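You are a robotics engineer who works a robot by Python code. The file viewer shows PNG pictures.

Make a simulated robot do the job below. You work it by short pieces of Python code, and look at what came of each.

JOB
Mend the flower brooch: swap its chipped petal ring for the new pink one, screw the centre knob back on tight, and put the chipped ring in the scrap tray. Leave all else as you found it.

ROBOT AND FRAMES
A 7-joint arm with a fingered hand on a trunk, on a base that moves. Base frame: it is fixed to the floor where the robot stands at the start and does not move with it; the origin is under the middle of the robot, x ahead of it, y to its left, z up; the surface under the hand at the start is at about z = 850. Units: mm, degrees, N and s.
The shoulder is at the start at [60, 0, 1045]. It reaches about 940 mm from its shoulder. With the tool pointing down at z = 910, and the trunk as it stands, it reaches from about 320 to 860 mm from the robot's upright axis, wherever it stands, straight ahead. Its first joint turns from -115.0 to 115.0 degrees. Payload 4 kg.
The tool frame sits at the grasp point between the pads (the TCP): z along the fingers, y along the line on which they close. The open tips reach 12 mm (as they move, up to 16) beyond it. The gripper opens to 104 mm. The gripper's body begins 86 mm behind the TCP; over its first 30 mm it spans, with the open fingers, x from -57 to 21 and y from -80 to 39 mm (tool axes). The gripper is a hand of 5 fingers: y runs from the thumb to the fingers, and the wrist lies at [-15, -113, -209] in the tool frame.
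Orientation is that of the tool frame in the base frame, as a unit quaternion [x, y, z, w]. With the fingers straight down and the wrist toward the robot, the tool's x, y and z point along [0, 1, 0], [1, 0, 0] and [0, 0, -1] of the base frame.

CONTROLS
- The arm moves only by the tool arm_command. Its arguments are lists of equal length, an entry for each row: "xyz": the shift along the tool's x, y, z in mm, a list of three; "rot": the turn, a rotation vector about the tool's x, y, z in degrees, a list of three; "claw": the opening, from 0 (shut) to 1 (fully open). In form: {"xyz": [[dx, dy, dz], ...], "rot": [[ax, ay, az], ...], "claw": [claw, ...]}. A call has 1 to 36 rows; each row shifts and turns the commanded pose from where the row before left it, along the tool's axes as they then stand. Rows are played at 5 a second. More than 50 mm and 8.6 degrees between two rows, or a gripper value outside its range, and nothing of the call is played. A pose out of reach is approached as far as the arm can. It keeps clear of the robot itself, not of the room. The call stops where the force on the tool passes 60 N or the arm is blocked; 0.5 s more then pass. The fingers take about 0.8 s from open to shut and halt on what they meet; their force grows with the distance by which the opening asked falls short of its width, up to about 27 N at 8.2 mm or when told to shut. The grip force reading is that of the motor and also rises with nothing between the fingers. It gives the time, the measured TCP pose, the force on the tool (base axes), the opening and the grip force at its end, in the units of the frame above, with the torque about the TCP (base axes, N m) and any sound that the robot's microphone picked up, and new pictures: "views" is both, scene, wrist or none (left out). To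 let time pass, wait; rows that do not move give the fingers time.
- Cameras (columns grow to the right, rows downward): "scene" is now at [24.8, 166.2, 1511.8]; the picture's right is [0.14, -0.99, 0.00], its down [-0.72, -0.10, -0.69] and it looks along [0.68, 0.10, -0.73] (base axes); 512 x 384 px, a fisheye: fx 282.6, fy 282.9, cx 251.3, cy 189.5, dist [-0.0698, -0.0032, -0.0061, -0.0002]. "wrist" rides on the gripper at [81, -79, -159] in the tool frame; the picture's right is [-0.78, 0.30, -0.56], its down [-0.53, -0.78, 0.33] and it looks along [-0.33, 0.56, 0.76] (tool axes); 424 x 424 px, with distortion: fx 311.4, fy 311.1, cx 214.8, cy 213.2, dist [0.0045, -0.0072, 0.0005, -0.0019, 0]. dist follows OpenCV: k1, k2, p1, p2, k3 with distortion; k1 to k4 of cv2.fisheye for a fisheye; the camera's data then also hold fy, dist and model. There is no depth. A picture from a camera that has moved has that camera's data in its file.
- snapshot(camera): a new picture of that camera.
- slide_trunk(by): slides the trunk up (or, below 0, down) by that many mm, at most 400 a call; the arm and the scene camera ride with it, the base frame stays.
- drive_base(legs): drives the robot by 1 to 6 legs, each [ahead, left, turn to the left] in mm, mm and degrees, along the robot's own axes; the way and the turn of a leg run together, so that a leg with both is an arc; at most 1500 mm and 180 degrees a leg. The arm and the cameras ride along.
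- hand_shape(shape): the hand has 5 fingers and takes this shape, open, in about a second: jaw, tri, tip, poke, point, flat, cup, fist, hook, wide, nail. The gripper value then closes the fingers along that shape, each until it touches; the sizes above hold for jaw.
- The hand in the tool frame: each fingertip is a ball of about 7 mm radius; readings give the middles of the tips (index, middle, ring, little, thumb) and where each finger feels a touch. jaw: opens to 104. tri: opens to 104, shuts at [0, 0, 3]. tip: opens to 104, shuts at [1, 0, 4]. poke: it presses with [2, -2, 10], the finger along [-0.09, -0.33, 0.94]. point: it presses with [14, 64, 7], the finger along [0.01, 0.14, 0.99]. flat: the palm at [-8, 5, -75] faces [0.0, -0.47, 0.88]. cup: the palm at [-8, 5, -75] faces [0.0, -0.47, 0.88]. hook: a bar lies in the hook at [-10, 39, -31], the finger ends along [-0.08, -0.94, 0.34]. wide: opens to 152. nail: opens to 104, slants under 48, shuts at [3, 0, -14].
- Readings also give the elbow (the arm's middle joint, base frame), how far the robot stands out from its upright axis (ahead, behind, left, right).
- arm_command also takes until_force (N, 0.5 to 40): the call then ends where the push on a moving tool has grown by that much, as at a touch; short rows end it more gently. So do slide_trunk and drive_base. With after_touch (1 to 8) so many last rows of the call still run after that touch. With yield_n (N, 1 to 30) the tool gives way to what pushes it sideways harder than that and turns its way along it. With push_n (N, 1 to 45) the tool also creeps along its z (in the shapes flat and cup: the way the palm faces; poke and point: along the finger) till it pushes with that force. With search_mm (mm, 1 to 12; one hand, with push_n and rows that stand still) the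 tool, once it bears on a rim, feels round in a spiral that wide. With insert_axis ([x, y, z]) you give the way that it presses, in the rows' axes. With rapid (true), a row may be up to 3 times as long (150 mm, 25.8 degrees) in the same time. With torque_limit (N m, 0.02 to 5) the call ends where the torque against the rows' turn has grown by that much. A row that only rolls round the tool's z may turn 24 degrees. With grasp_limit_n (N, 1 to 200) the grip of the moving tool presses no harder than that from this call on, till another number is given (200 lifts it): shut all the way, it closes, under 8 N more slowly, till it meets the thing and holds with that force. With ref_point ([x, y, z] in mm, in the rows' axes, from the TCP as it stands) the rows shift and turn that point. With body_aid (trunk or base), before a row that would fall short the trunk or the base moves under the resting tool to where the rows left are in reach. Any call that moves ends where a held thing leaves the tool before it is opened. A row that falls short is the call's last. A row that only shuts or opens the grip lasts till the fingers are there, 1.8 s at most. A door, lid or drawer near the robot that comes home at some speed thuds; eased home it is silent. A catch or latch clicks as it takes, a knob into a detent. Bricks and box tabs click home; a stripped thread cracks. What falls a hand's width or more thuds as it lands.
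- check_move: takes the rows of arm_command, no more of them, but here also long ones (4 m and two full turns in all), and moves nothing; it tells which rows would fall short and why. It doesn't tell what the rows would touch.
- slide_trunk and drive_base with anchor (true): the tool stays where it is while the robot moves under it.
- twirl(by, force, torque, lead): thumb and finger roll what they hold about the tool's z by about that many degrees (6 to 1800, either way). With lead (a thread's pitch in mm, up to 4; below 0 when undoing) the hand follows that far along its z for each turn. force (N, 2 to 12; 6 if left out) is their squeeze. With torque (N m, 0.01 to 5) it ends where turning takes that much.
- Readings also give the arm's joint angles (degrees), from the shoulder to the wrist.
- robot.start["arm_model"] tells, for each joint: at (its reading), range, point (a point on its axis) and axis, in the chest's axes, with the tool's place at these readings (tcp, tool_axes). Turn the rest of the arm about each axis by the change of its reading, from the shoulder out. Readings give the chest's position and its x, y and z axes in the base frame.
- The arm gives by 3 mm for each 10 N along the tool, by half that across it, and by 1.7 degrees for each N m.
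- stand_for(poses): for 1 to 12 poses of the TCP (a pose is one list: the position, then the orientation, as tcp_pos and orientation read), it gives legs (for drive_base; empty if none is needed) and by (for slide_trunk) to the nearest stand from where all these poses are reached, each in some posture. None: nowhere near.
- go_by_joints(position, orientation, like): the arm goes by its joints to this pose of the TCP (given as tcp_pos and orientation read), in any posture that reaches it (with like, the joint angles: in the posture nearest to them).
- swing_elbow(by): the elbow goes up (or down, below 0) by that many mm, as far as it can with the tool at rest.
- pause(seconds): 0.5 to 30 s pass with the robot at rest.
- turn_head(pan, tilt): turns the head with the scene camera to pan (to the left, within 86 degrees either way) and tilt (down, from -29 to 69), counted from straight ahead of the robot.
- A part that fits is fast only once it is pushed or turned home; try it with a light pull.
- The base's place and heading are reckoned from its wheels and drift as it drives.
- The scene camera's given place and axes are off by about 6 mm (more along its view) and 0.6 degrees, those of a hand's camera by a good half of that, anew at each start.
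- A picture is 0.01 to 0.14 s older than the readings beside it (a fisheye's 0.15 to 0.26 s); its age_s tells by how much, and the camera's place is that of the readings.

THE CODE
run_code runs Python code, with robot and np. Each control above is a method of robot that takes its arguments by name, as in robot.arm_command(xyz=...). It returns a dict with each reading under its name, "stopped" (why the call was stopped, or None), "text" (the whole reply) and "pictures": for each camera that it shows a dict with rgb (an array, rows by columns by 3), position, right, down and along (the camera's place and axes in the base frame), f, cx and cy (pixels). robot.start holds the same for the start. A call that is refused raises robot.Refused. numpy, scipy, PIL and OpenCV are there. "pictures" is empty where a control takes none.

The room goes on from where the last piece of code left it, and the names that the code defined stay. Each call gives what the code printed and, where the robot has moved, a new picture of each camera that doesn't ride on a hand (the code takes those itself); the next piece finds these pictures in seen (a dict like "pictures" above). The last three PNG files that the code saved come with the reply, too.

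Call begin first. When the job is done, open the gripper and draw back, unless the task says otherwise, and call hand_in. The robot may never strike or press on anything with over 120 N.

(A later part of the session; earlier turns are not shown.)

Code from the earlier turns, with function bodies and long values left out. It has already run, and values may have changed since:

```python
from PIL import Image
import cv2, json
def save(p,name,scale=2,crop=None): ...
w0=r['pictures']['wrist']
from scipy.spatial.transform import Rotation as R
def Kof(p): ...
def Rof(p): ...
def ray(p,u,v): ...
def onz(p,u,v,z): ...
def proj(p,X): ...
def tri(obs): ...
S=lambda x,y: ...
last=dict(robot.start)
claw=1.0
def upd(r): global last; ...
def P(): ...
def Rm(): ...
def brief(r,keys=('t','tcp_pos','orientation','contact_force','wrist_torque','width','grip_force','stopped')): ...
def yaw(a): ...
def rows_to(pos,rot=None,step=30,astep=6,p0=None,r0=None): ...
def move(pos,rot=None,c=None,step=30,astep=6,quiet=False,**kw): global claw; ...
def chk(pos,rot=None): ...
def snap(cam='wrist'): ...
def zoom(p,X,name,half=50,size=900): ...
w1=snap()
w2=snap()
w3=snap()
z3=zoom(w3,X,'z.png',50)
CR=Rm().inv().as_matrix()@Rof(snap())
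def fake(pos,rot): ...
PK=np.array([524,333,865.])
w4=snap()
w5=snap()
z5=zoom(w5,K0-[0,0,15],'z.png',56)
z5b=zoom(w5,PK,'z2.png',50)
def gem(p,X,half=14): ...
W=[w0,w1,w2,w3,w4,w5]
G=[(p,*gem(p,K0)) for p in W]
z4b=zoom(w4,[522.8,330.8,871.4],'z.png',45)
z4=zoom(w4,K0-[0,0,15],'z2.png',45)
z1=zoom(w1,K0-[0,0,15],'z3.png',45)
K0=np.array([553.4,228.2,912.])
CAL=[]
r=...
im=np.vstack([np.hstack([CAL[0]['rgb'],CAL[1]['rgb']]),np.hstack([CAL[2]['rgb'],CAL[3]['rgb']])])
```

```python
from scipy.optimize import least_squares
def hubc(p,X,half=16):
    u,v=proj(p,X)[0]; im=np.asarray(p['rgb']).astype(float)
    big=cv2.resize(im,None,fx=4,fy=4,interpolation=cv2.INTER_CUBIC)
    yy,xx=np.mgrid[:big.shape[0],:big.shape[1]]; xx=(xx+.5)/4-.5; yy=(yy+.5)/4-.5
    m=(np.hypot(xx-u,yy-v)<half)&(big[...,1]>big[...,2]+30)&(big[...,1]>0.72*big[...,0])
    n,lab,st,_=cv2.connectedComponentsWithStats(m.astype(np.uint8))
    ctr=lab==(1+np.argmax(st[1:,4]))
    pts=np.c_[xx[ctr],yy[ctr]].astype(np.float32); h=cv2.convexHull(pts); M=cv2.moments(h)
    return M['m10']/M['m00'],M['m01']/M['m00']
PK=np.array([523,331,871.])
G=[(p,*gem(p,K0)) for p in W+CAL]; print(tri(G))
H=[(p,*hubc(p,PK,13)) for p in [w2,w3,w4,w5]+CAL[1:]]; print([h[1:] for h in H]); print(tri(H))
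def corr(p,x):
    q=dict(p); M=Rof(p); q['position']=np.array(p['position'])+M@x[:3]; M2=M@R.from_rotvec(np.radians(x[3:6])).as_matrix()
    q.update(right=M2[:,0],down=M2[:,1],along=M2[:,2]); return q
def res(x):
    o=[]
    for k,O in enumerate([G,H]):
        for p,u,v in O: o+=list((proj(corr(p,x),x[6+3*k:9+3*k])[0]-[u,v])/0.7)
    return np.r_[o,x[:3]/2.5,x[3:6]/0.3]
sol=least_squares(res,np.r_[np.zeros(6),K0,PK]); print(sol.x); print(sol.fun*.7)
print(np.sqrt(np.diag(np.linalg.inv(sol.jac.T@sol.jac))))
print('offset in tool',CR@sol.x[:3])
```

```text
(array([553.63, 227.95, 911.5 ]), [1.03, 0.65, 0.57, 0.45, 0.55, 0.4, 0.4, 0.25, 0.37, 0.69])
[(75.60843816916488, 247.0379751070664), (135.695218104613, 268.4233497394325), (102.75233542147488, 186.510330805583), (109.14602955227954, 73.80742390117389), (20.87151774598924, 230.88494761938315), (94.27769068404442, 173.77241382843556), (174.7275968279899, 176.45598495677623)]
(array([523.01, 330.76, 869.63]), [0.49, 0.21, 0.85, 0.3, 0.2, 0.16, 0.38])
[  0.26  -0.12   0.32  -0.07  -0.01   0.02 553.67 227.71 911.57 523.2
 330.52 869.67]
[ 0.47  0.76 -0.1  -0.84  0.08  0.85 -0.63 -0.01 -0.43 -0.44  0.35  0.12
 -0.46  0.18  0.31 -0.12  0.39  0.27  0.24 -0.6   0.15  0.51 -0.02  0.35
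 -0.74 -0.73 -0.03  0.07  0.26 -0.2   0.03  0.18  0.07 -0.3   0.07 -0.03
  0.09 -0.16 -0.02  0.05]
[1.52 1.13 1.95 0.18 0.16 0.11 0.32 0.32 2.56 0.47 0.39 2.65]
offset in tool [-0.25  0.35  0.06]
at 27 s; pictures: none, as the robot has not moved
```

```python
KX=np.array([553.65,227.85]); PKX=np.array([523.1,330.7])
def pol(X,c): 
    d=X[:2]-c; return 'r %.1f ang %.1f z %.1f'%(np.hypot(*d),np.degrees(np.arctan2(d[1],d[0])),X[2])
z3p=lambda x,y:z3(x,y)
tips=[((525,212),(420,238),(372,138)),((718,365),(622,312),(632,232)),((700,595),(700,510),(787,462)),((470,710),(572,645),(688,612)),((325,283),(252,362),(228,268))]
for a,b,c in tips:
    X,e=tri([(w3,*z3(*a)),(w4,*z4b(*b)),(w5,*z5b(*c))]); print('pink tip',pol(X,PKX),e)
hx=[((487,371),(437,387),(442,343)),((567,417),(520,407),(540,375)),((562,512),(553,487),(607,467)),((474,563),(490,552),(557,528)),((398,520),(405,527),(443,497)),((403,415),(375,447),(383,402))]
for a,b,c in hx:
    X,e=tri([(w3,*z3(*a)),(w4,*z4b(*b)),(w5,*z5b(*c))]); print('hex',pol(X,PKX),e)
for n,a,b,c in [('leaf',(0,540),(110,395),(95,440)),('leaf',(265,870),(232,738),(305,757)),('leaf',(675,778),(532,810),(565,800)),('leaf',(185,158),(298,177),(202,226)),('purple',(490,802),(430,748),(510,728)),('red',(322,238),(402,258),(355,258)),('red',(628,650),(560,652),(585,625)),('red',(718,410),(655,505),(622,492))]:
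    X,e=tri([(w1,*z1(*a)),(w4,*z4(*b)),(w5,*z5(*c))]); print(n,pol(X,KX),e)
def overlay(p,X,circles,name,half=50,size=900,pts=()):
    u,v=proj(p,X)[0]; u=int(round(u));v=int(round(v)); s=size/(2*half)
    im=Image.fromarray(p['rgb']).crop((u-half,v-half,u+half,v+half)).resize((size,size),Image.LANCZOS); a=np.array(im)
    t=np.linspace(0,2*np.pi,40)
    for c,rad,z,col in circles:
        q=proj(p,np.c_[c[0]+rad*np.cos(t),c[1]+rad*np.sin(t),np.full(40,z)]); q=(q-[u-half,v-half]+.5)*s-.5
        cv2.polylines(a,[np.round(q).astype(np.int32)],True,col,1,cv2.LINE_AA)
    for Y,col in pts:
        q=(proj(p,Y)[0]-[u-half,v-half]+.5)*s-.5; cv2.drawMarker(a,tuple(int(round(k)) for k in q),col,cv2.MARKER_CROSS,14,1)
    Image.fromarray(a).save(name)
    return lambda x,y:(u-half+(x+.5)/s-.5,v-half+(y+.5)/s-.5)
cs=[(KX,8,909.5,(0,0,255)),(KX,8,895,(0,255,255)),(KX,20,902,(0,255,0))]
overlay(w5,K0-[0,0,10],cs,'z.png',45); overlay(CAL[2],K0-[0,0,10],cs,'z2.png',45)
```

```text
pink tip r 21.0 ang 65.5 z 876.5 [0.84, 0.88, 0.11]
pink tip r 21.0 ang 6.9 z 876.6 [0.79, 0.22, 0.65]
pink tip r 21.4 ang -52.6 z 876.1 [0.25, 0.36, 0.14]
pink tip r 22.3 ang -114.9 z 878.6 [1.75, 1.71, 0.1]
pink tip r 20.6 ang 122.3 z 875.8 [1.06, 1.43, 0.4]
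hex r 8.2 ang 65.1 z 870.2 [0.63, 0.49, 0.17]
hex r 10.2 ang 10.7 z 868.2 [0.33, 0.28, 0.1]
hex r 9.2 ang -42.6 z 868.4 [0.6, 0.34, 0.27]
hex r 8.5 ang -111.2 z 869.6 [0.46, 0.7, 0.26]
hex r 8.8 ang -167.6 z 870.2 [0.2, 0.66, 0.83]
hex r 8.1 ang 131.3 z 870.2 [0.37, 0.87, 0.52]
leaf r 34.2 ang 126.3 z 888.7 [0.29, 0.44, 0.59]
leaf r 34.7 ang -173.6 z 889.5 [0.22, 0.31, 0.09]
leaf r 34.2 ang -115.5 z 890.1 [0.51, 0.29, 0.8]
leaf r 33.6 ang 67.0 z 889.5 [0.03, 0.24, 0.27]
purple r 29.6 ang -147.2 z 900.0 [0.91, 0.44, 0.53]
red r 20.8 ang 66.3 z 901.8 [0.36, 0.69, 0.37]
red r 21.1 ang -118.0 z 903.6 [0.53, 0.51, 0.73]
red r 20.4 ang -55.9 z 902.4 [0.46, 0.22, 0.45]
at 27 s; pictures: z.png, z2.png
```

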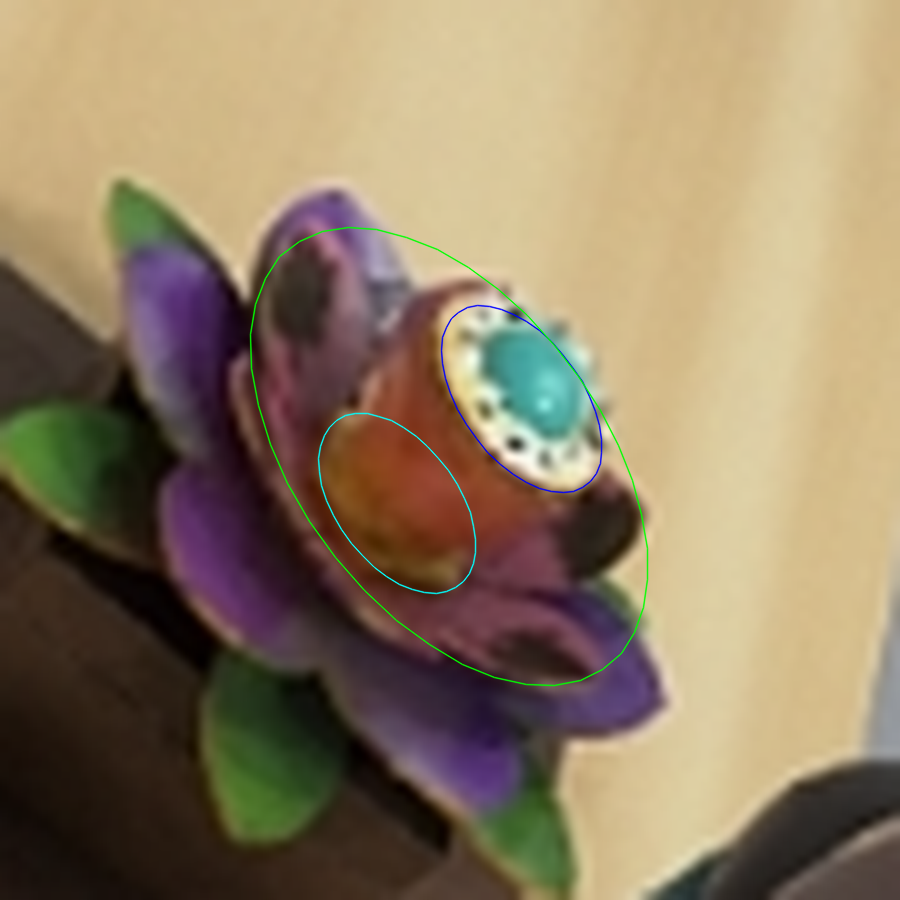

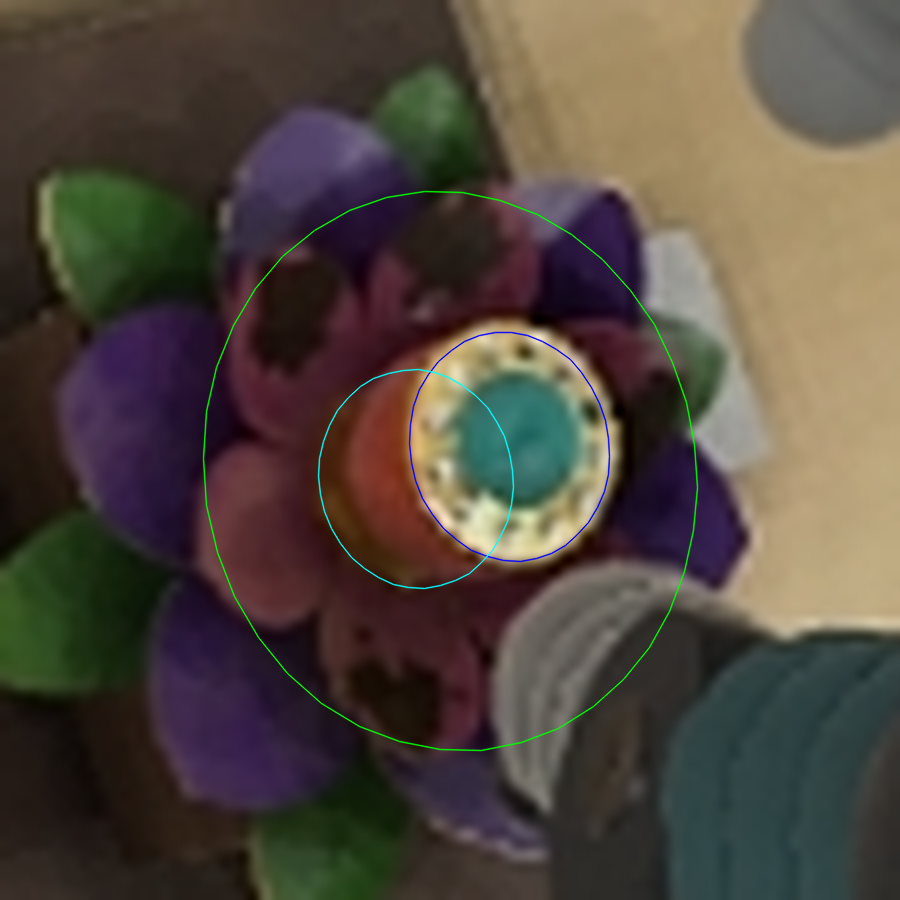

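```python
def goto(pos,rot=None,c=None,tol=0.4,n=3,**kw):
    r=move(pos,rot,c,quiet=True,**kw)
    for i in range(n):
        if r['stopped']: break
        e=np.linalg.norm(P()-pos); ea=0 if rot is None else np.degrees((Rm().inv()*rot).magnitude())
        if e<tol and ea<0.4: break
        r=move(pos,rot,quiet=True)
    brief(r); return r
move([553.6,227.8,950],yaw(36),c=0.24)
goto([553.65,227.85,928],yaw(36))
print(last['fingertips'],last['joint angles'])
p=snap(); 
def tipsW(): return P()+Rm().apply(np.array(last['fingertips']))
T=tipsW(); print(T[[0,4]])
overlay(p,K0,[(KX,8.5,910,(0,0,255))],'z.png',70,pts=[(T[0],(255,0,0)),(T[4],(255,0,0))])
```

```text
{'t': 29.3, 'tcp_pos': [554.2, 229.3, 950.7], 'orientation': [0.454, 0.891, 0.002, 0.001], 'contact_force': [-0.9, -0.9, -0.1], 'wrist_torque': [0.01, 0.0, 0.02], 'width': 22.7, 'grip_force': 0.1, 'stopped': None}
{'t': 31.5, 'tcp_pos': [553.6, 227.5, 927.9], 'orientation': [0.454, 0.891, 0.0, 0.0], 'contact_force': [0.1, 0.2, 0.4], 'wrist_torque': [-0.03, 0.02, -0.02], 'width': 22.7, 'grip_force': 0.1, 'stopped': None}
[[0.2, 19.9, 4.0], [-9.0, -3.8, -47.2], [-24.9, -7.1, -55.5], [-37.5, -9.2, -62.3], [-0.4, -19.6, 3.8]] [6.8, 31.4, 34.6, 101.3, -23.2, 16.9, 2.2]
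[[569.58 239.36 923.9 ]
 [537.98 215.66 924.1 ]]
at 32 s; pictures: scene, z.png
```

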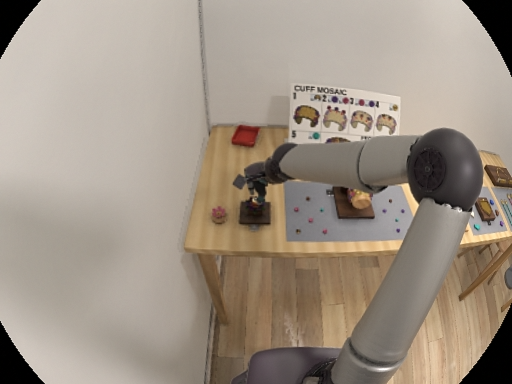

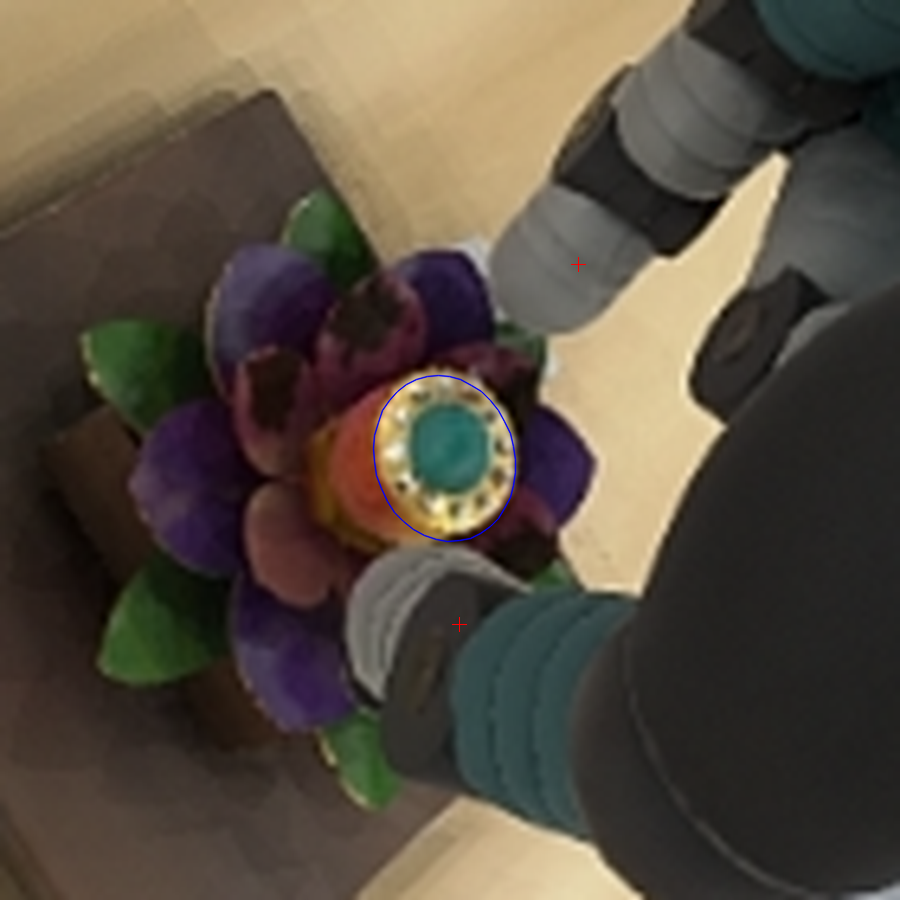

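```python
def down(d,f=2.5,step=1.0,**kw):
    n=int(np.ceil(abs(d)/step)); v=Rm().inv().apply([0,0,-d/n]).tolist()
    r=upd(robot.arm_command(xyz=[v]*n,rot=[[0,0,0]]*n,claw=[claw]*n,until_force=f,**kw)); brief(r); 
    print([l for l in r['text'].split('\n') if 'touch' in l or 'sound' in l or 'feel' in l])
    return r
r=down(19)
print(r['text'])
p=snap();T=tipsW()
overlay(p,K0,[(KX,8.5,910,(0,0,255))],'z.png',70,pts=[(T[0],(255,0,0)),(T[4],(255,0,0))])
```

```text
{'t': 35.8, 'tcp_pos': [552.9, 228.5, 911.7], 'orientation': [0.454, 0.891, 0.0, 0.0], 'contact_force': [0.7, -0.2, 0.8], 'wrist_torque': [-0.01, -0.02, 0.0], 'width': 26.2, 'grip_force': 0.1, 'stopped': "stopped in row 19: the force on the tool changed by as much as was asked; the commanded pose now lies on the row's line, as far along as the tool got"}
['touch: [[3.9, 20.3, 9.0], -, -, -, -]']
t: 35.8
tcp_pos: [552.9, 228.5, 911.7]
orientation: [0.454, 0.891, 0.0, 0.0]
contact_force: [0.7, -0.2, 0.8]
wrist_torque: [-0.01, -0.02, 0.0]
width: 26.2
grip_force: 0.1
shape: tip
fingertips: [[0.4, 19.2, 3.3], [-9.0, -3.8, -47.2], [-24.9, -7.1, -55.5], [-37.5, -9.2, -62.3], [-0.4, -19.6, 3.8]]
touch: [[3.9, 20.3, 9.0], -, -, -, -]
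joint angles: [5.0, 32.6, 32.3, 102.1, -24.1, 14.4, 3.1]
elbow: [245.6, -14.0, 1340.0]
joints allow a turn about the tool's z of: [190.0, -170.0]
trunk travel left (down, up): [-625.0, 365.0]
robot x, y, heading: [-3.0, -0.5, 0.1]
stands out: [607.0, 276.0, 276.0, 276.0]
chest position: [1.9, 1.3, 1044.6]
chest axes: [[1.0, 0.0, -0.0015], [0.0, 1.0, -0.0009], [0.0015, 0.0009, 1.0]]
head pan, tilt: [8.1, 46.4]
stopped in row 19: the force on the tool changed by as much as was asked; the commanded pose now lies on the row's line, as far along as the tool got
at 36 s; pictures: scene, z.png
```

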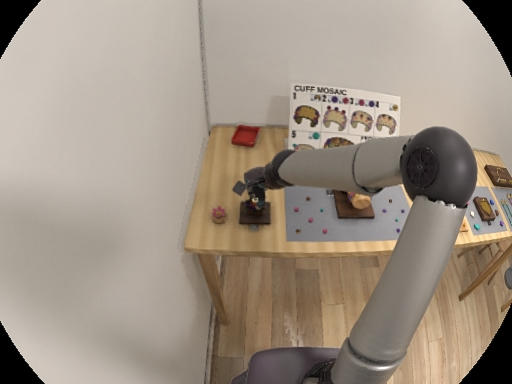

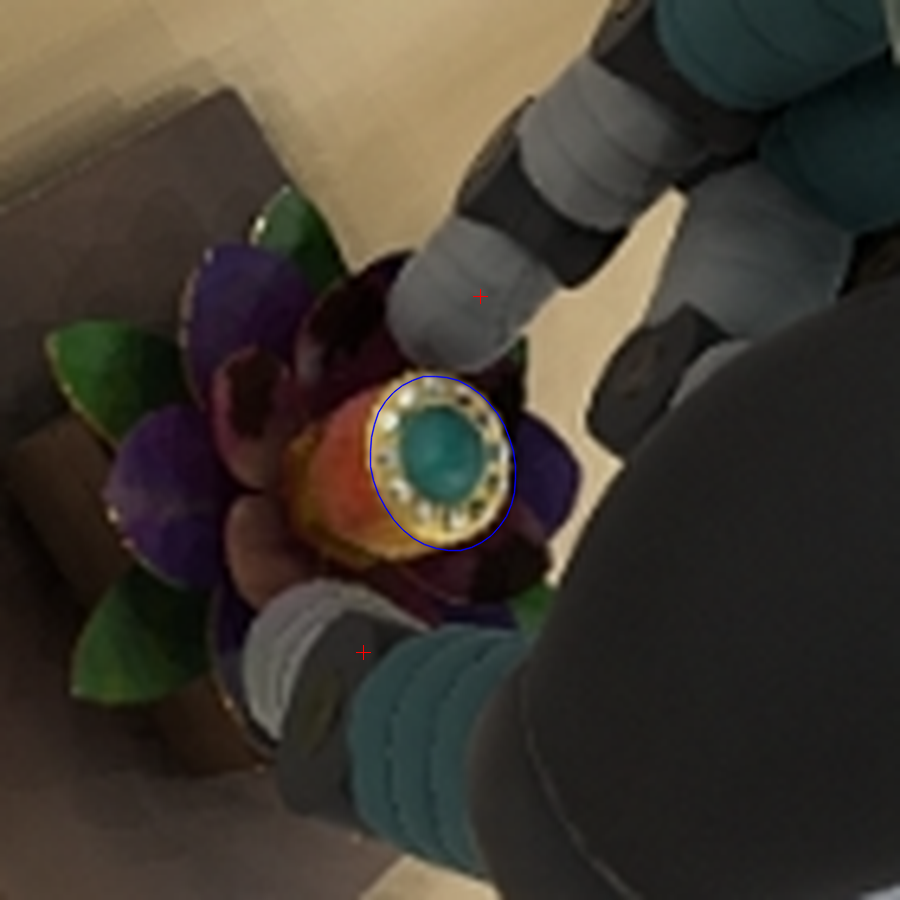

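```python
goto([553.65,227.85,914],yaw(36),c=0.195)
print(last['fingertips'],last.get('touch'))
r=down(6,f=2.0,step=0.5); print(last['fingertips'])
```

```text
{'t': 39.5, 'tcp_pos': [553.0, 228.0, 913.1], 'orientation': [0.454, 0.891, 0.0, 0.001], 'contact_force': [1.5, -1.2, -0.7], 'wrist_torque': [-0.03, -0.04, 0.02], 'width': 21.5, 'grip_force': 8.9, 'stopped': None}
[[0.6, 17.1, 3.4], [-7.6, -2.2, -58.9], [-25.3, -4.1, -66.2], [-36.2, -6.1, -69.9], [-0.6, -14.3, 2.2]] [[0.0, 17.6, 10.9], None, None, None, [-0.1, -14.9, 10.1]]
{'t': 41.3, 'tcp_pos': [552.5, 228.9, 912.1], 'orientation': [0.454, 0.891, -0.001, 0.001], 'contact_force': [0.2, -0.1, 0.3], 'wrist_torque': [0.01, -0.04, 0.01], 'width': 22.8, 'grip_force': 7.6, 'stopped': "stopped in row 6: the force on the tool changed by as much as was asked; the commanded pose now lies on the row's line, as far along as the tool got"}
['touch: [[-0.2, 16.6, 11.0], -, -, -, [-0.9, -15.1, 10.6]]']
[[0.4, 17.2, 3.0], [-8.0, -1.7, -57.8], [-25.3, -4.1, -66.2], [-36.2, -6.1, -69.9], [-0.6, -14.3, 2.2]]
at 41 s; pictures: scene
```

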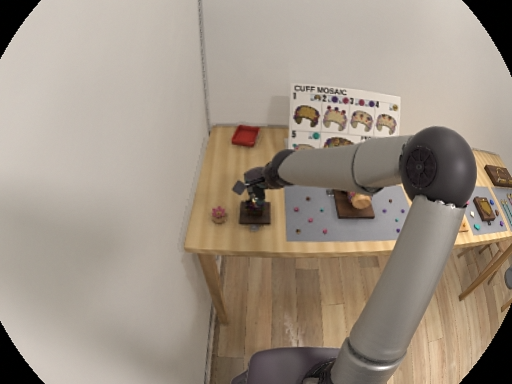

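```python
p=snap();T=tipsW()
tc=[P()+Rm().apply(t) for t in last['touch'] if t is not None]
overlay(p,K0,[(KX,8.5,910,(0,0,255))],'z.png',56,pts=[(T[0],(255,0,0)),(T[4],(255,0,0))]+[(t,(0,255,0)) for t in tc])
print(last['text'])
```

```text
t: 41.3
tcp_pos: [552.5, 228.9, 912.1]
orientation: [0.454, 0.891, -0.001, 0.001]
contact_force: [0.2, -0.1, 0.3]
wrist_torque: [0.01, -0.04, 0.01]
width: 22.8
grip_force: 7.6
shape: tip
fingertips: [[0.4, 17.2, 3.0], [-8.0, -1.7, -57.8], [-25.3, -4.1, -66.2], [-36.2, -6.1, -69.9], [-0.6, -14.3, 2.2]]
touch: [[-0.2, 16.6, 11.0], -, -, -, [-0.9, -15.1, 10.6]]
joint angles: [4.8, 32.7, 32.2, 101.9, -24.1, 14.5, 3.1]
elbow: [246.9, -17.8, 1342.1]
joints allow a turn about the tool's z of: [190.0, -170.0]
trunk travel left (down, up): [-625.0, 365.0]
robot x, y, heading: [-3.0, -0.5, 0.1]
stands out: [608.0, 276.0, 276.0, 276.0]
chest position: [1.9, 1.3, 1044.6]
chest axes: [[1.0, 0.0001, -0.0015], [-0.0001, 1.0, -0.001], [0.0015, 0.001, 1.0]]
head pan, tilt: [8.1, 46.4]
stopped in row 6: the force on the tool changed by as much as was asked; the commanded pose now lies on the row's line, as far along as the tool got
at 41 s; pictures: z.png
```

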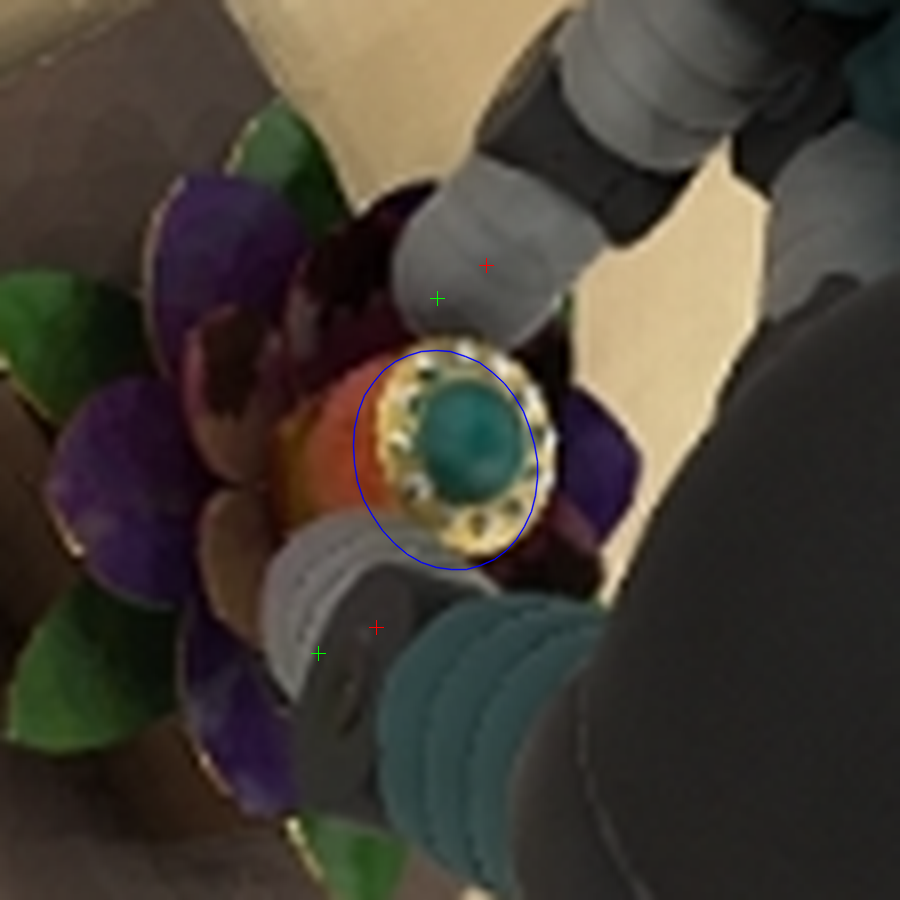

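```python
pA=p
goto([553.65,227.85,914.5],yaw(36),c=0.26)
upd(robot.pause(seconds=0.5))
print(last['fingertips'],last.get('touch'),last['width'],last['grip_force'])
pB=snap()
def ortho(p,c,z,half=45,res=10):
    n=int(2*half*res); g=(np.arange(n)+.5)/res-half
    X=np.stack([c[0]-g[:,None]+0*g[None,:],c[1]-g[None,:]+0*g[:,None],np.full((n,n),z)],-1).reshape(-1,3)
    cc=(X-np.array(p['position']))@Rof(p); x=cc[:,0]/cc[:,2];y=cc[:,1]/cc[:,2]; k=p['dist']; r2=x*x+y*y; f=1+k[0]*r2+k[1]*r2*r2
    xd=x*f+2*k[2]*x*y+k[3]*(r2+2*x*x); yd=y*f+k[2]*(r2+2*y*y)+2*k[3]*x*y
    a=cv2.remap(np.asarray(p['rgb']),(p['f']*xd+p['cx']).reshape(n,n).astype(np.float32),(p['fy']*yd+p['cy']).reshape(n,n).astype(np.float32),cv2.INTER_CUBIC)
    cv2.drawMarker(a,(n//2,n//2),(255,0,0),cv2.MARKER_CROSS,12,1)
    return a
for q in (CAL[1],CAL[2],pA,pB): print(onz(q,*gem(q,K0),911.5))
Image.fromarray(np.hstack([ortho(q,KX,889,45,6) for q in (CAL[2],pA,pB)])).save('m.png')
```

```text
{'t': 44.1, 'tcp_pos': [553.9, 228.2, 914.9], 'orientation': [0.454, 0.891, 0.0, 0.0], 'contact_force': [-0.4, -0.3, -0.2], 'wrist_torque': [0.01, 0.01, -0.02], 'width': 28.2, 'grip_force': 0.1, 'stopped': None}
[[0.6, 21.0, 3.6], [-9.6, -3.9, -48.7], [-25.8, -7.1, -54.6], [-36.6, -8.8, -62.3], [0.3, -22.3, 3.2]] None 28.2 0.1
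[553.39 228.11 911.5 ]
[553.24 228.08 911.5 ]
[555.59 228.29 911.5 ]
[553.04 229.07 911.5 ]
at 45 s; pictures: scene, m.png
```

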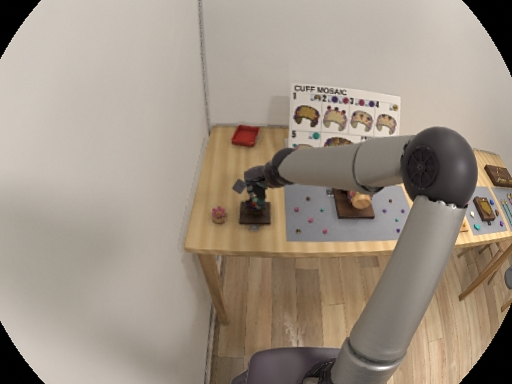

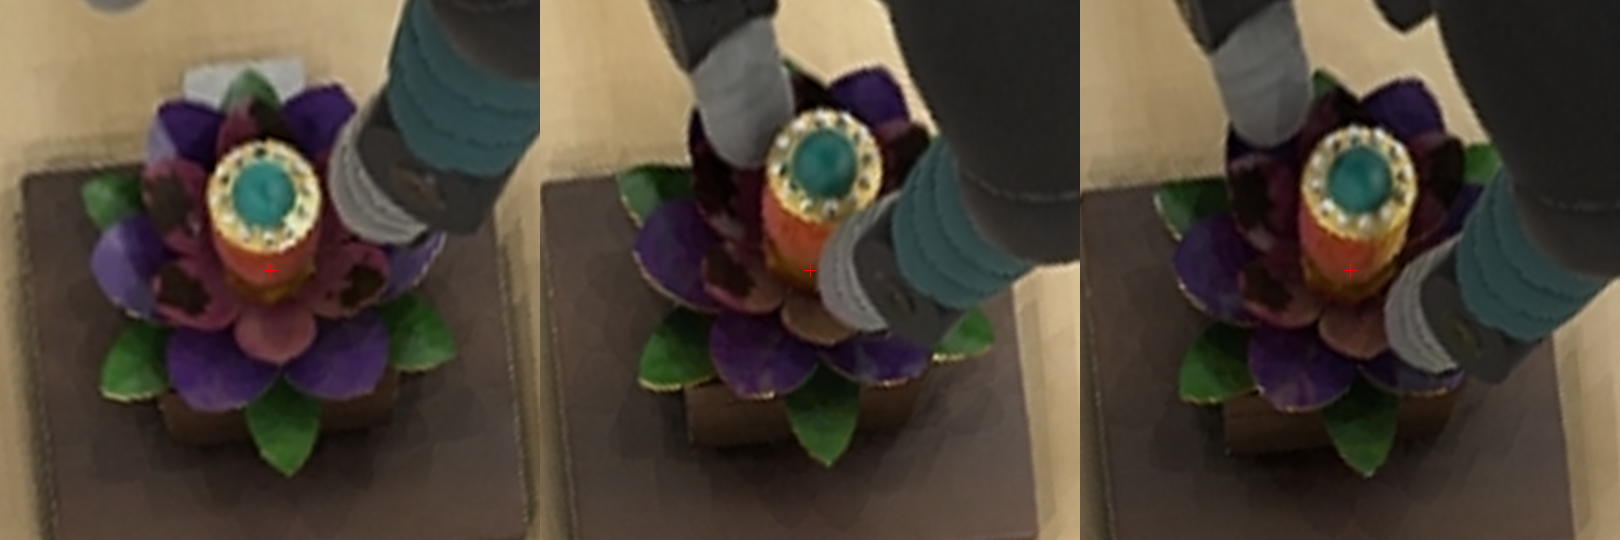

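```python
move([553.65,227.85,935],yaw(36),quiet=True)
ix=np.array(last['fingertips'][0]); off=yaw(36).apply([ix[0],ix[1],0])
goto(np.r_[KX,932]-off,yaw(36))
r=down(12,f=1.5,step=0.5); print(last['fingertips'],tipsW()[0])
if r.get('touch'): print([P()+Rm().apply(t) for t in last['touch'] if t is not None])
p=snap();T=tipsW()
overlay(p,K0,[(KX,8.5,910,(0,0,255))],'z.png',56,pts=[(T[0],(255,0,0)),(T[4],(255,0,0))])
move(P()+[0,0,8])
```

```text
{'t': 48.2, 'tcp_pos': [537.7, 214.3, 932.4], 'orientation': [0.454, 0.891, 0.0, 0.0], 'contact_force': [0.7, -0.5, -0.6], 'wrist_torque': [-0.01, 0.0, 0.01], 'width': 28.2, 'grip_force': 0.1, 'stopped': None}
{'t': 50.3, 'tcp_pos': [538.1, 215.4, 928.6], 'orientation': [0.454, 0.891, 0.0, 0.0], 'contact_force': [-0.8, 0.2, 0.9], 'wrist_torque': [0.04, -0.02, 0.04], 'width': 27.9, 'grip_force': 0.1, 'stopped': "stopped in row 8: the force on the tool changed by as much as was asked; the commanded pose now lies on the row's line, as far along as the tool got"}
['touch: [[3.6, 22.7, 13.3], -, -, -, -]']
[[-0.1, 21.1, 4.3], [-9.6, -3.9, -48.7], [-25.8, -7.1, -54.6], [-36.6, -8.8, -62.3], [0.3, -22.3, 3.2]] [555.23 227.72 924.3 ]
[array([554.35, 231.65, 915.3 ])]
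{'t': 51.1, 'tcp_pos': [535.8, 214.0, 937.8], 'orientation': [0.454, 0.891, 0.0, 0.0], 'contact_force': [-0.2, 0.5, 0.5], 'wrist_torque': [-0.01, 0.02, 0.02], 'width': 27.3, 'grip_force': 0.0, 'stopped': None}
at 51 s; pictures: scene, z.png
```

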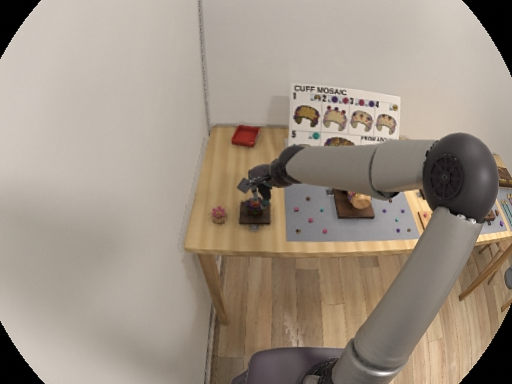

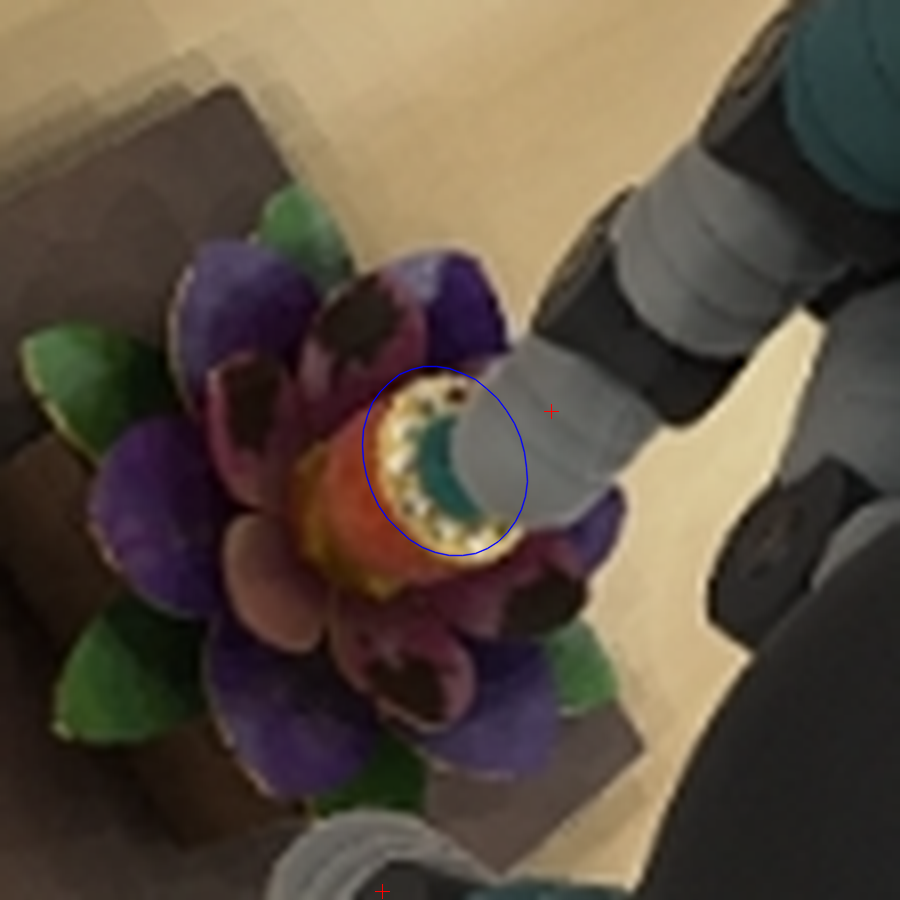

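```python
DZ=3.0
_snap=snap
def snap(cam='wrist'):
    p=dict(robot.snapshot(camera=cam)['pictures'][cam])
    if cam=='wrist': p['position']=np.array(p['position'])+Rm().apply([0,0,-DZ])
    return p
K0=np.r_[KX,914.5]
goto(np.r_[KX,932],yaw(36),c=0.235)
goto(np.r_[KX,914.3],yaw(36),step=4)
print(last['fingertips'],last.get('touch'))
pa=snap()
r=upd(robot.twirl(by=-180,force=8,lead=-1.0)); print(r['text'])
pb=snap()
def crop(p,X,half=45,size=600):
    u,v=proj(p,X)[0]; u=int(round(u));v=int(round(v))
    return np.array(Image.fromarray(p['rgb']).crop((u-half,v-half,u+half,v+half)).resize((size,size),Image.LANCZOS))
def row(ims,name='m.png'): Image.fromarray(np.hstack(ims)).save(name)
row([crop(pa,K0),crop(pb,K0)])
```

```text
{'t': 53.7, 'tcp_pos': [553.6, 229.0, 932.4], 'orientation': [0.454, 0.891, 0.0, 0.0], 'contact_force': [-0.3, 0.1, -1.0], 'wrist_torque': [-0.01, -0.02, -0.02], 'width': 26.9, 'grip_force': 0.0, 'stopped': None}
{'t': 56.6, 'tcp_pos': [553.6, 228.0, 914.5], 'orientation': [0.454, 0.891, 0.0, 0.0], 'contact_force': [0.3, 0.4, 0.1], 'wrist_torque': [0.01, 0.02, 0.03], 'width': 26.9, 'grip_force': 0.0, 'stopped': None}
[[-0.1, 19.7, 4.1], [-7.6, -3.9, -46.2], [-25.0, -7.3, -56.2], [-36.6, -8.8, -62.3], [-0.1, -20.1, 2.8]] None
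t: 84.9
tcp_pos: [552.2, 229.9, 925.0]
orientation: [0.842, -0.539, -0.005, -0.008]
contact_force: [-0.3, -0.5, 0.5]
wrist_torque: [-0.03, -0.02, 0.01]
width: 5.4
grip_force: 3.5
shape: tip
fingertips: [[0.7, 6.4, 3.2], [-9.4, -2.9, -53.9], [-24.9, -6.0, -61.5], [-36.4, -7.8, -67.5], [0.9, -8.5, 1.6]]
touch: [[1.1, 4.5, 7.4], -, -, -, [0.6, -4.4, 6.9]]
joint angles: [-19.9, 63.2, 17.8, 39.1, -11.0, 115.4, -173.1]
elbow: [356.0, 104.5, 1201.7]
trunk travel left (down, up): [-624.0, 366.0]
robot x, y, heading: [-3.0, -0.5, 0.1]
stands out: [716.0, 276.0, 346.0, 276.0]
chest position: [2.5, 1.5, 1045.3]
chest axes: [[1.0, 0.0, -0.0019], [0.0, 1.0, -0.0015], [0.0019, 0.0015, 1.0]]
head pan, tilt: [8.1, 46.4]
fingers rolled: -158.0
strokes: 4
stopped: it has come off its thread and is still held
at 85 s; pictures: scene, m.png
```

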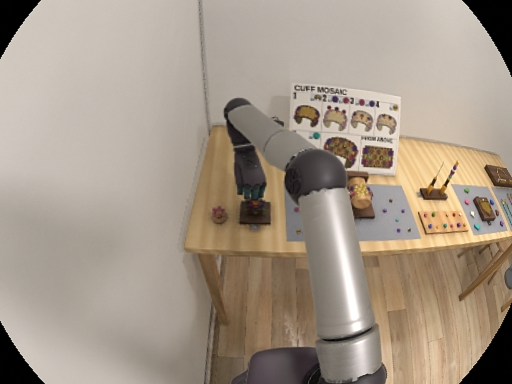

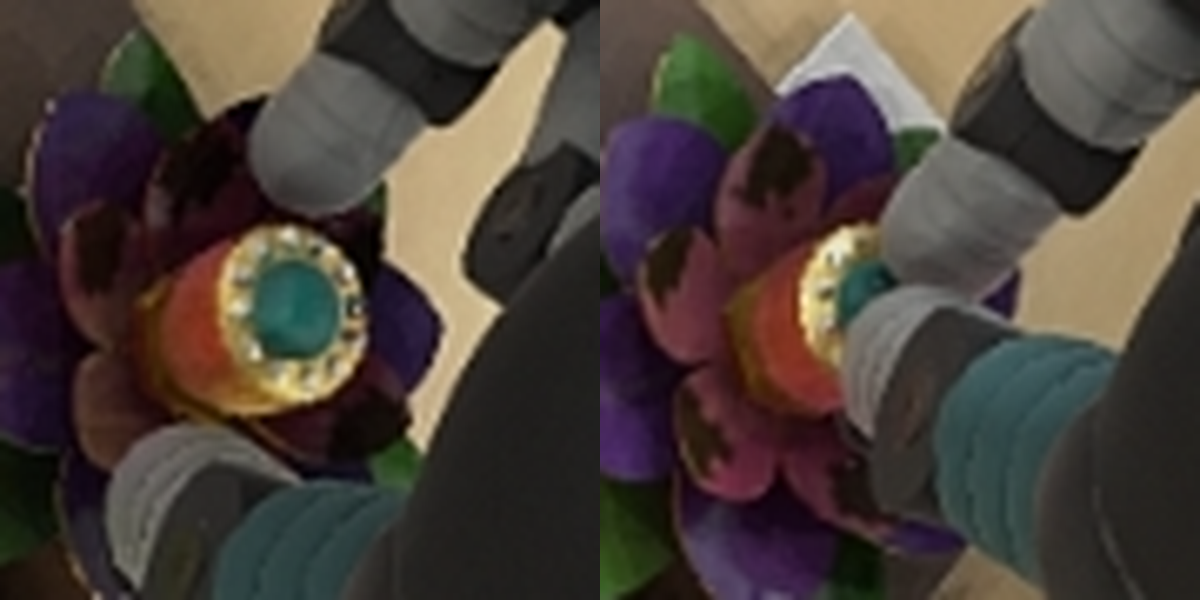

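```python
def curyaw():
    y=Rm().apply([0,1,0]); return np.degrees(np.arctan2(y[1],y[0]))
print(curyaw())
claw=0.25
move(np.r_[KX,945],None)
for a in (165,125,85,36):
    r=move(np.r_[KX,945],yaw(a),astep=8); print(r['joint angles'],r['elbow'])
p=snap(); print(onz(p,*gem(p,K0),914.5))
row([crop(CAL[2],K0-[0,0,3]),crop(p,K0)])
```

```text
-155.2540212698343
{'t': 85.8, 'tcp_pos': [553.1, 230.3, 924.4], 'orientation': [0.842, -0.539, -0.005, -0.008], 'contact_force': [0.0, -0.4, 0.4], 'wrist_torque': [0.0, 0.01, -0.02], 'width': 23.9, 'grip_force': 0.1, 'stopped': None}
{'t': 87.4, 'tcp_pos': [554.2, 226.7, 945.2], 'orientation': [-0.61, 0.793, -0.001, 0.002], 'contact_force': [1.0, -0.1, 0.8], 'wrist_torque': [0.02, 0.01, 0.0], 'width': 26.1, 'grip_force': 0.0, 'stopped': None}
[-12.3, 59.3, 18.7, 43.6, 7.6, 107.1, -138.4] [353.4, 63.7, 1223.4]
{'t': 89.2, 'tcp_pos': [552.1, 227.6, 945.9], 'orientation': [-0.3, 0.954, -0.002, 0.001], 'contact_force': [-1.1, -0.6, -0.4], 'wrist_torque': [0.0, -0.01, -0.03], 'width': 26.1, 'grip_force': 0.0, 'stopped': None}
[-5.8, 48.3, 15.7, 63.4, 23.4, 81.8, -113.2] [321.2, 28.5, 1280.7]
{'t': 90.7, 'tcp_pos': [556.5, 227.8, 945.1], 'orientation': [0.045, 0.999, 0.002, -0.003], 'contact_force': [0.9, -0.6, -0.7], 'wrist_torque': [-0.02, 0.0, -0.02], 'width': 26.1, 'grip_force': 0.0, 'stopped': None}
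[-4.3, 36.8, 12.3, 83.2, 35.6, 53.5, -91.1] [267.7, 15.9, 1325.3]
{'t': 92.7, 'tcp_pos': [552.5, 229.2, 943.6], 'orientation': [0.455, 0.89, 0.002, 0.0], 'contact_force': [-0.1, 0.2, -0.8], 'wrist_torque': [0.05, -0.04, 0.01], 'width': 26.1, 'grip_force': 0.0, 'stopped': None}
[-23.8, 25.5, -4.8, 100.6, 34.2, 21.0, -44.4] [197.6, 61.3, 1360.1]
[553.65 228.27 914.5 ]
at 93 s; pictures: scene, m.png
```

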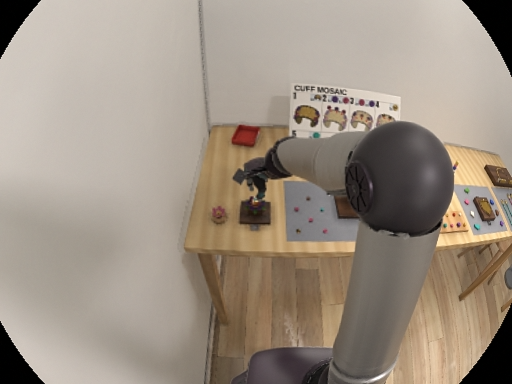

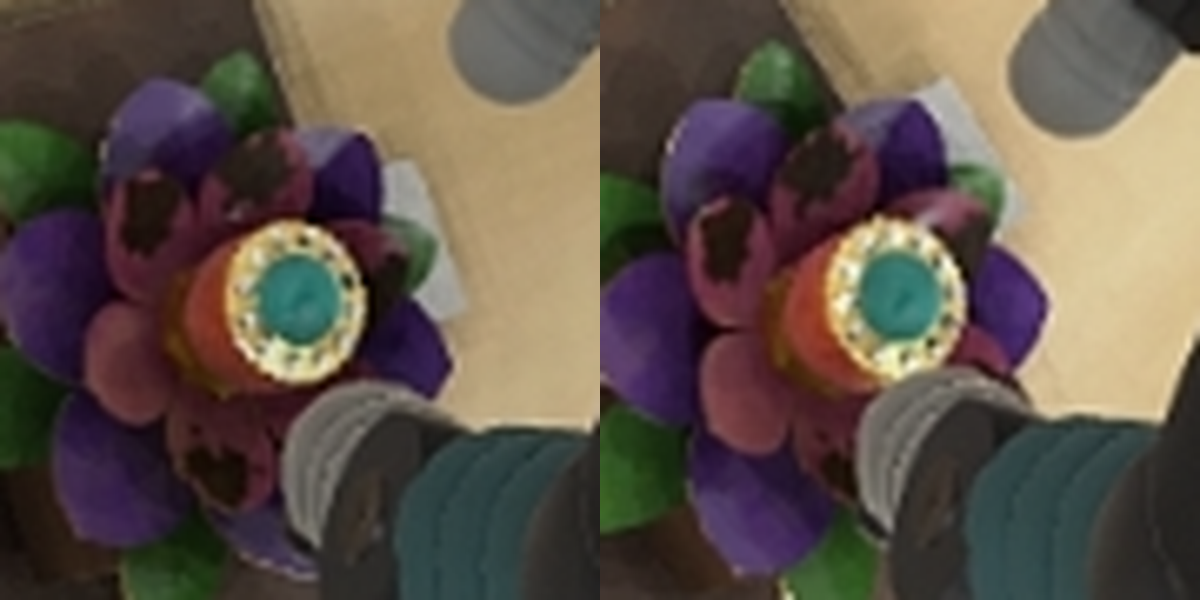

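```python
def roll(a,step=8,dz=0,c=None,**kw):
    "a>0: counter-clockwise seen from above; dz>0 up"
    global claw
    if c is not None: claw=c
    n=int(np.ceil(abs(a)/step)); 
    return upd(robot.arm_command(xyz=[[0,0,-dz/n]]*n,rot=[[0,0,-a/n]]*n,claw=[claw]*n,**kw))
def setclaw(c,n=1,**kw):
    global claw; claw=c
    return upd(robot.arm_command(xyz=[[0,0,0]]*n,rot=[[0,0,0]]*n,claw=[c]*n,**kw))
def st(tag=''):
    print(tag,'t',last['t'],'p',P(),'yaw %.1f'%curyaw(),'F',last['contact_force'],'T',last['wrist_torque'],'w',last['width'],'g',last['grip_force'],'tips',last['fingertips'][0],last['fingertips'][4],'touch',[t for t in (last.get('touch') or []) if t],last['stopped'] or '', last.get('sound') or '')
goto(np.r_[KX,935],yaw(36))
for a in (-30,-30,30,30,30,30,30,-30,-30,-30):
    roll(a); p=snap(); g=onz(p,*gem(p,K0),914.5); print(P(),round(curyaw(),1),'gem',g[:2],'true tcp est',P()[:2]-(g[:2]-KX),last['joint angles'])
```

```text
{'t': 95.4, 'tcp_pos': [554.8, 227.8, 934.1], 'orientation': [0.455, 0.89, 0.003, 0.0], 'contact_force': [0.7, 1.3, -0.2], 'wrist_torque': [-0.05, 0.02, 0.0], 'width': 26.1, 'grip_force': 0.1, 'stopped': None}
[555.5 228.7 935.3] 6.0 gem [554.33 227.2 ] true tcp est [554.82 229.35] [-60.5, 32.5, -43.2, 101.8, 25.9, 18.9, 1.3]
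[555.7 229.  935. ] -24.1 gem [554.27 228.81] true tcp est [555.08 228.04] [-77.8, 50.1, -66.9, 94.8, 25.7, 36.8, 38.3]
[554.9 227.6 934.5] 5.9 gem [555.54 226.78] true tcp est [553.01 228.67] [-60.5, 32.6, -43.0, 101.8, 24.7, 18.7, 2.5]
[555.  227.5 934.2] 35.7 gem [553.9  228.55] true tcp est [554.75 226.8 ] [-22.2, 26.8, -2.9, 100.8, 34.7, 19.1, -45.5]
[554.9 227.6 934.9] 65.8 gem [553.73 228.57] true tcp est [554.82 226.88] [-4.9, 32.4, 12.8, 92.3, 37.2, 37.2, -78.0]
[554.6 228.2 934.9] 95.8 gem [552.93 227.48] true tcp est [555.32 228.57] [-1.7, 41.1, 16.8, 78.6, 30.4, 59.5, -97.2]
[555.6 228.9 934.3] 125.7 gem [553.26 228.47] true tcp est [555.99 228.28] [-3.4, 50.4, 20.5, 62.9, 19.8, 80.9, -112.9]
[555.9 229.6 936.2] 96.0 gem [554.18 227.99] true tcp est [555.37 229.46] [-1.6, 41.0, 17.1, 78.8, 30.3, 59.0, -97.4]
[555.5 229.2 936.5] 66.0 gem [552.72 227.08] true tcp est [556.43 229.97] [-4.6, 32.6, 13.0, 92.2, 37.3, 37.3, -78.2]
[554.1 228.8 937.5] 35.7 gem [552.28 228.27] true tcp est [555.47 228.38] [-21.4, 26.7, -2.0, 100.7, 34.0, 19.3, -44.8]
at 110 s; pictures: scene
```

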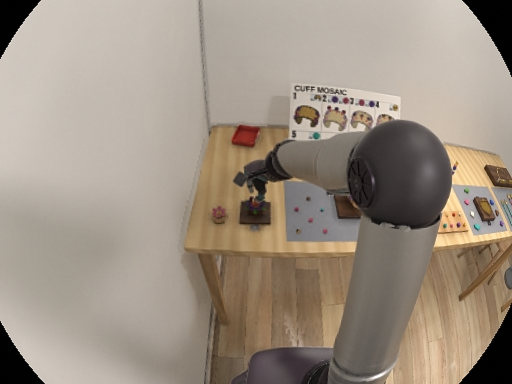

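```python
goto(np.r_[KX,925],yaw(36),c=0.235)
goto(np.r_[KX,914],yaw(36),step=4)
st('open')
setclaw(0.0,grasp_limit_n=7); st('shut')
pa=snap()
for i in range(3):
    roll(30,step=6,torque_limit=0.3); st('roll')
pb=snap()
row([crop(pa,K0),crop(pb,K0)])
```

```text
{'t': 112.6, 'tcp_pos': [554.2, 227.2, 926.0], 'orientation': [0.452, 0.892, -0.003, 0.002], 'contact_force': [0.1, 0.8, 0.2], 'wrist_torque': [0.03, 0.0, -0.03], 'width': 24.8, 'grip_force': 0.1, 'stopped': None}
{'t': 115.6, 'tcp_pos': [554.1, 226.8, 913.6], 'orientation': [0.454, 0.891, -0.001, -0.002], 'contact_force': [0.7, 0.6, 0.2], 'wrist_torque': [-0.01, 0.0, -0.02], 'width': 24.8, 'grip_force': 0.1, 'stopped': None}
open t 115.6 p [554.1 226.8 913.6] yaw 36.0 F [0.7, 0.6, 0.2] T [-0.01, 0.0, -0.02] w 24.8 g 0.1 tips [-0.6, 20.0, 3.5] [0.1, -19.9, 2.7] touch []  
shut t 116.9 p [554.1 226.8 913.2] yaw 36.0 F [0.5, -0.3, -0.7] T [-0.04, -0.01, -0.01] w 17.5 g 2.8 tips [1.2, 14.3, 4.0] [-0.5, -15.2, 2.9] touch [[0.7, 8.8, 3.3], [1.5, -13.4, 7.6]]  
roll t 118.5 p [554.  226.9 914. ] yaw 66.1 F [-0.6, 0.1, 0.4] T [-0.02, 0.0, 0.02] w 17.0 g 3.1 tips [1.2, 14.3, 4.0] [0.5, -13.5, 1.8] touch [[-1.8, 8.4, 3.2], [0.5, -8.8, 3.1]]  
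roll t 120.1 p [553.6 227.5 915.2] yaw 96.0 F [-3.7, -1.9, 3.8] T [-0.04, 0.05, -0.08] w 17.5 g 7.0 tips [1.3, 11.5, 3.2] [4.0, -11.8, 1.9] touch [[-1.6, 7.1, 3.2], [3.7, -10.0, 5.2]]  
roll t 121.6 p [553.6 224.7 917.4] yaw 126.0 F [-3.6, -4.0, 7.6] T [-0.08, 0.0, -0.03] w 14.0 g 7.4 tips [1.3, 9.4, 1.6] [1.5, -9.8, 2.2] touch [[-1.8, 5.7, 3.3], [0.7, -9.3, 5.7]]
at 122 s; pictures: scene, m.png
```

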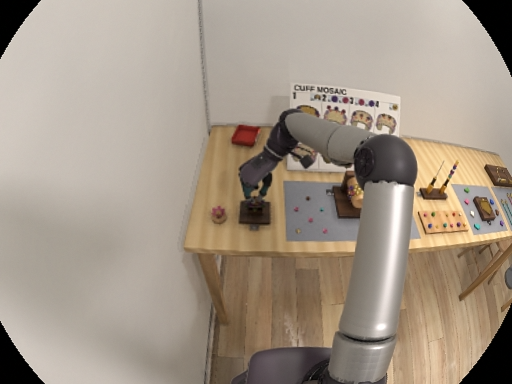

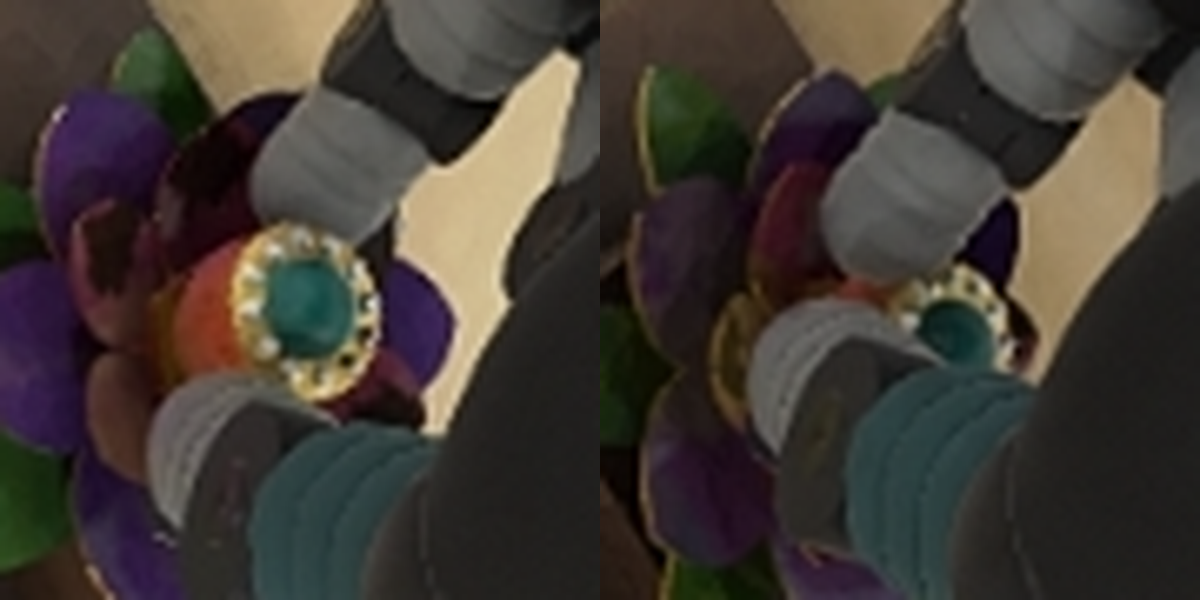

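```python
p=snap(); T=tipsW()
save(p,'w.png',2)
overlay(p,K0,[(KX,8.5,913,(0,0,255)),(KX,8.5,899,(0,255,255))],'z.png',56,pts=[(T[0],(255,0,0)),(T[4],(255,0,0))])
save(seen['scene'],'s.png',10,(215,150,305,240))
```

```text
at 122 s; pictures: w.png, z.png, s.png
```

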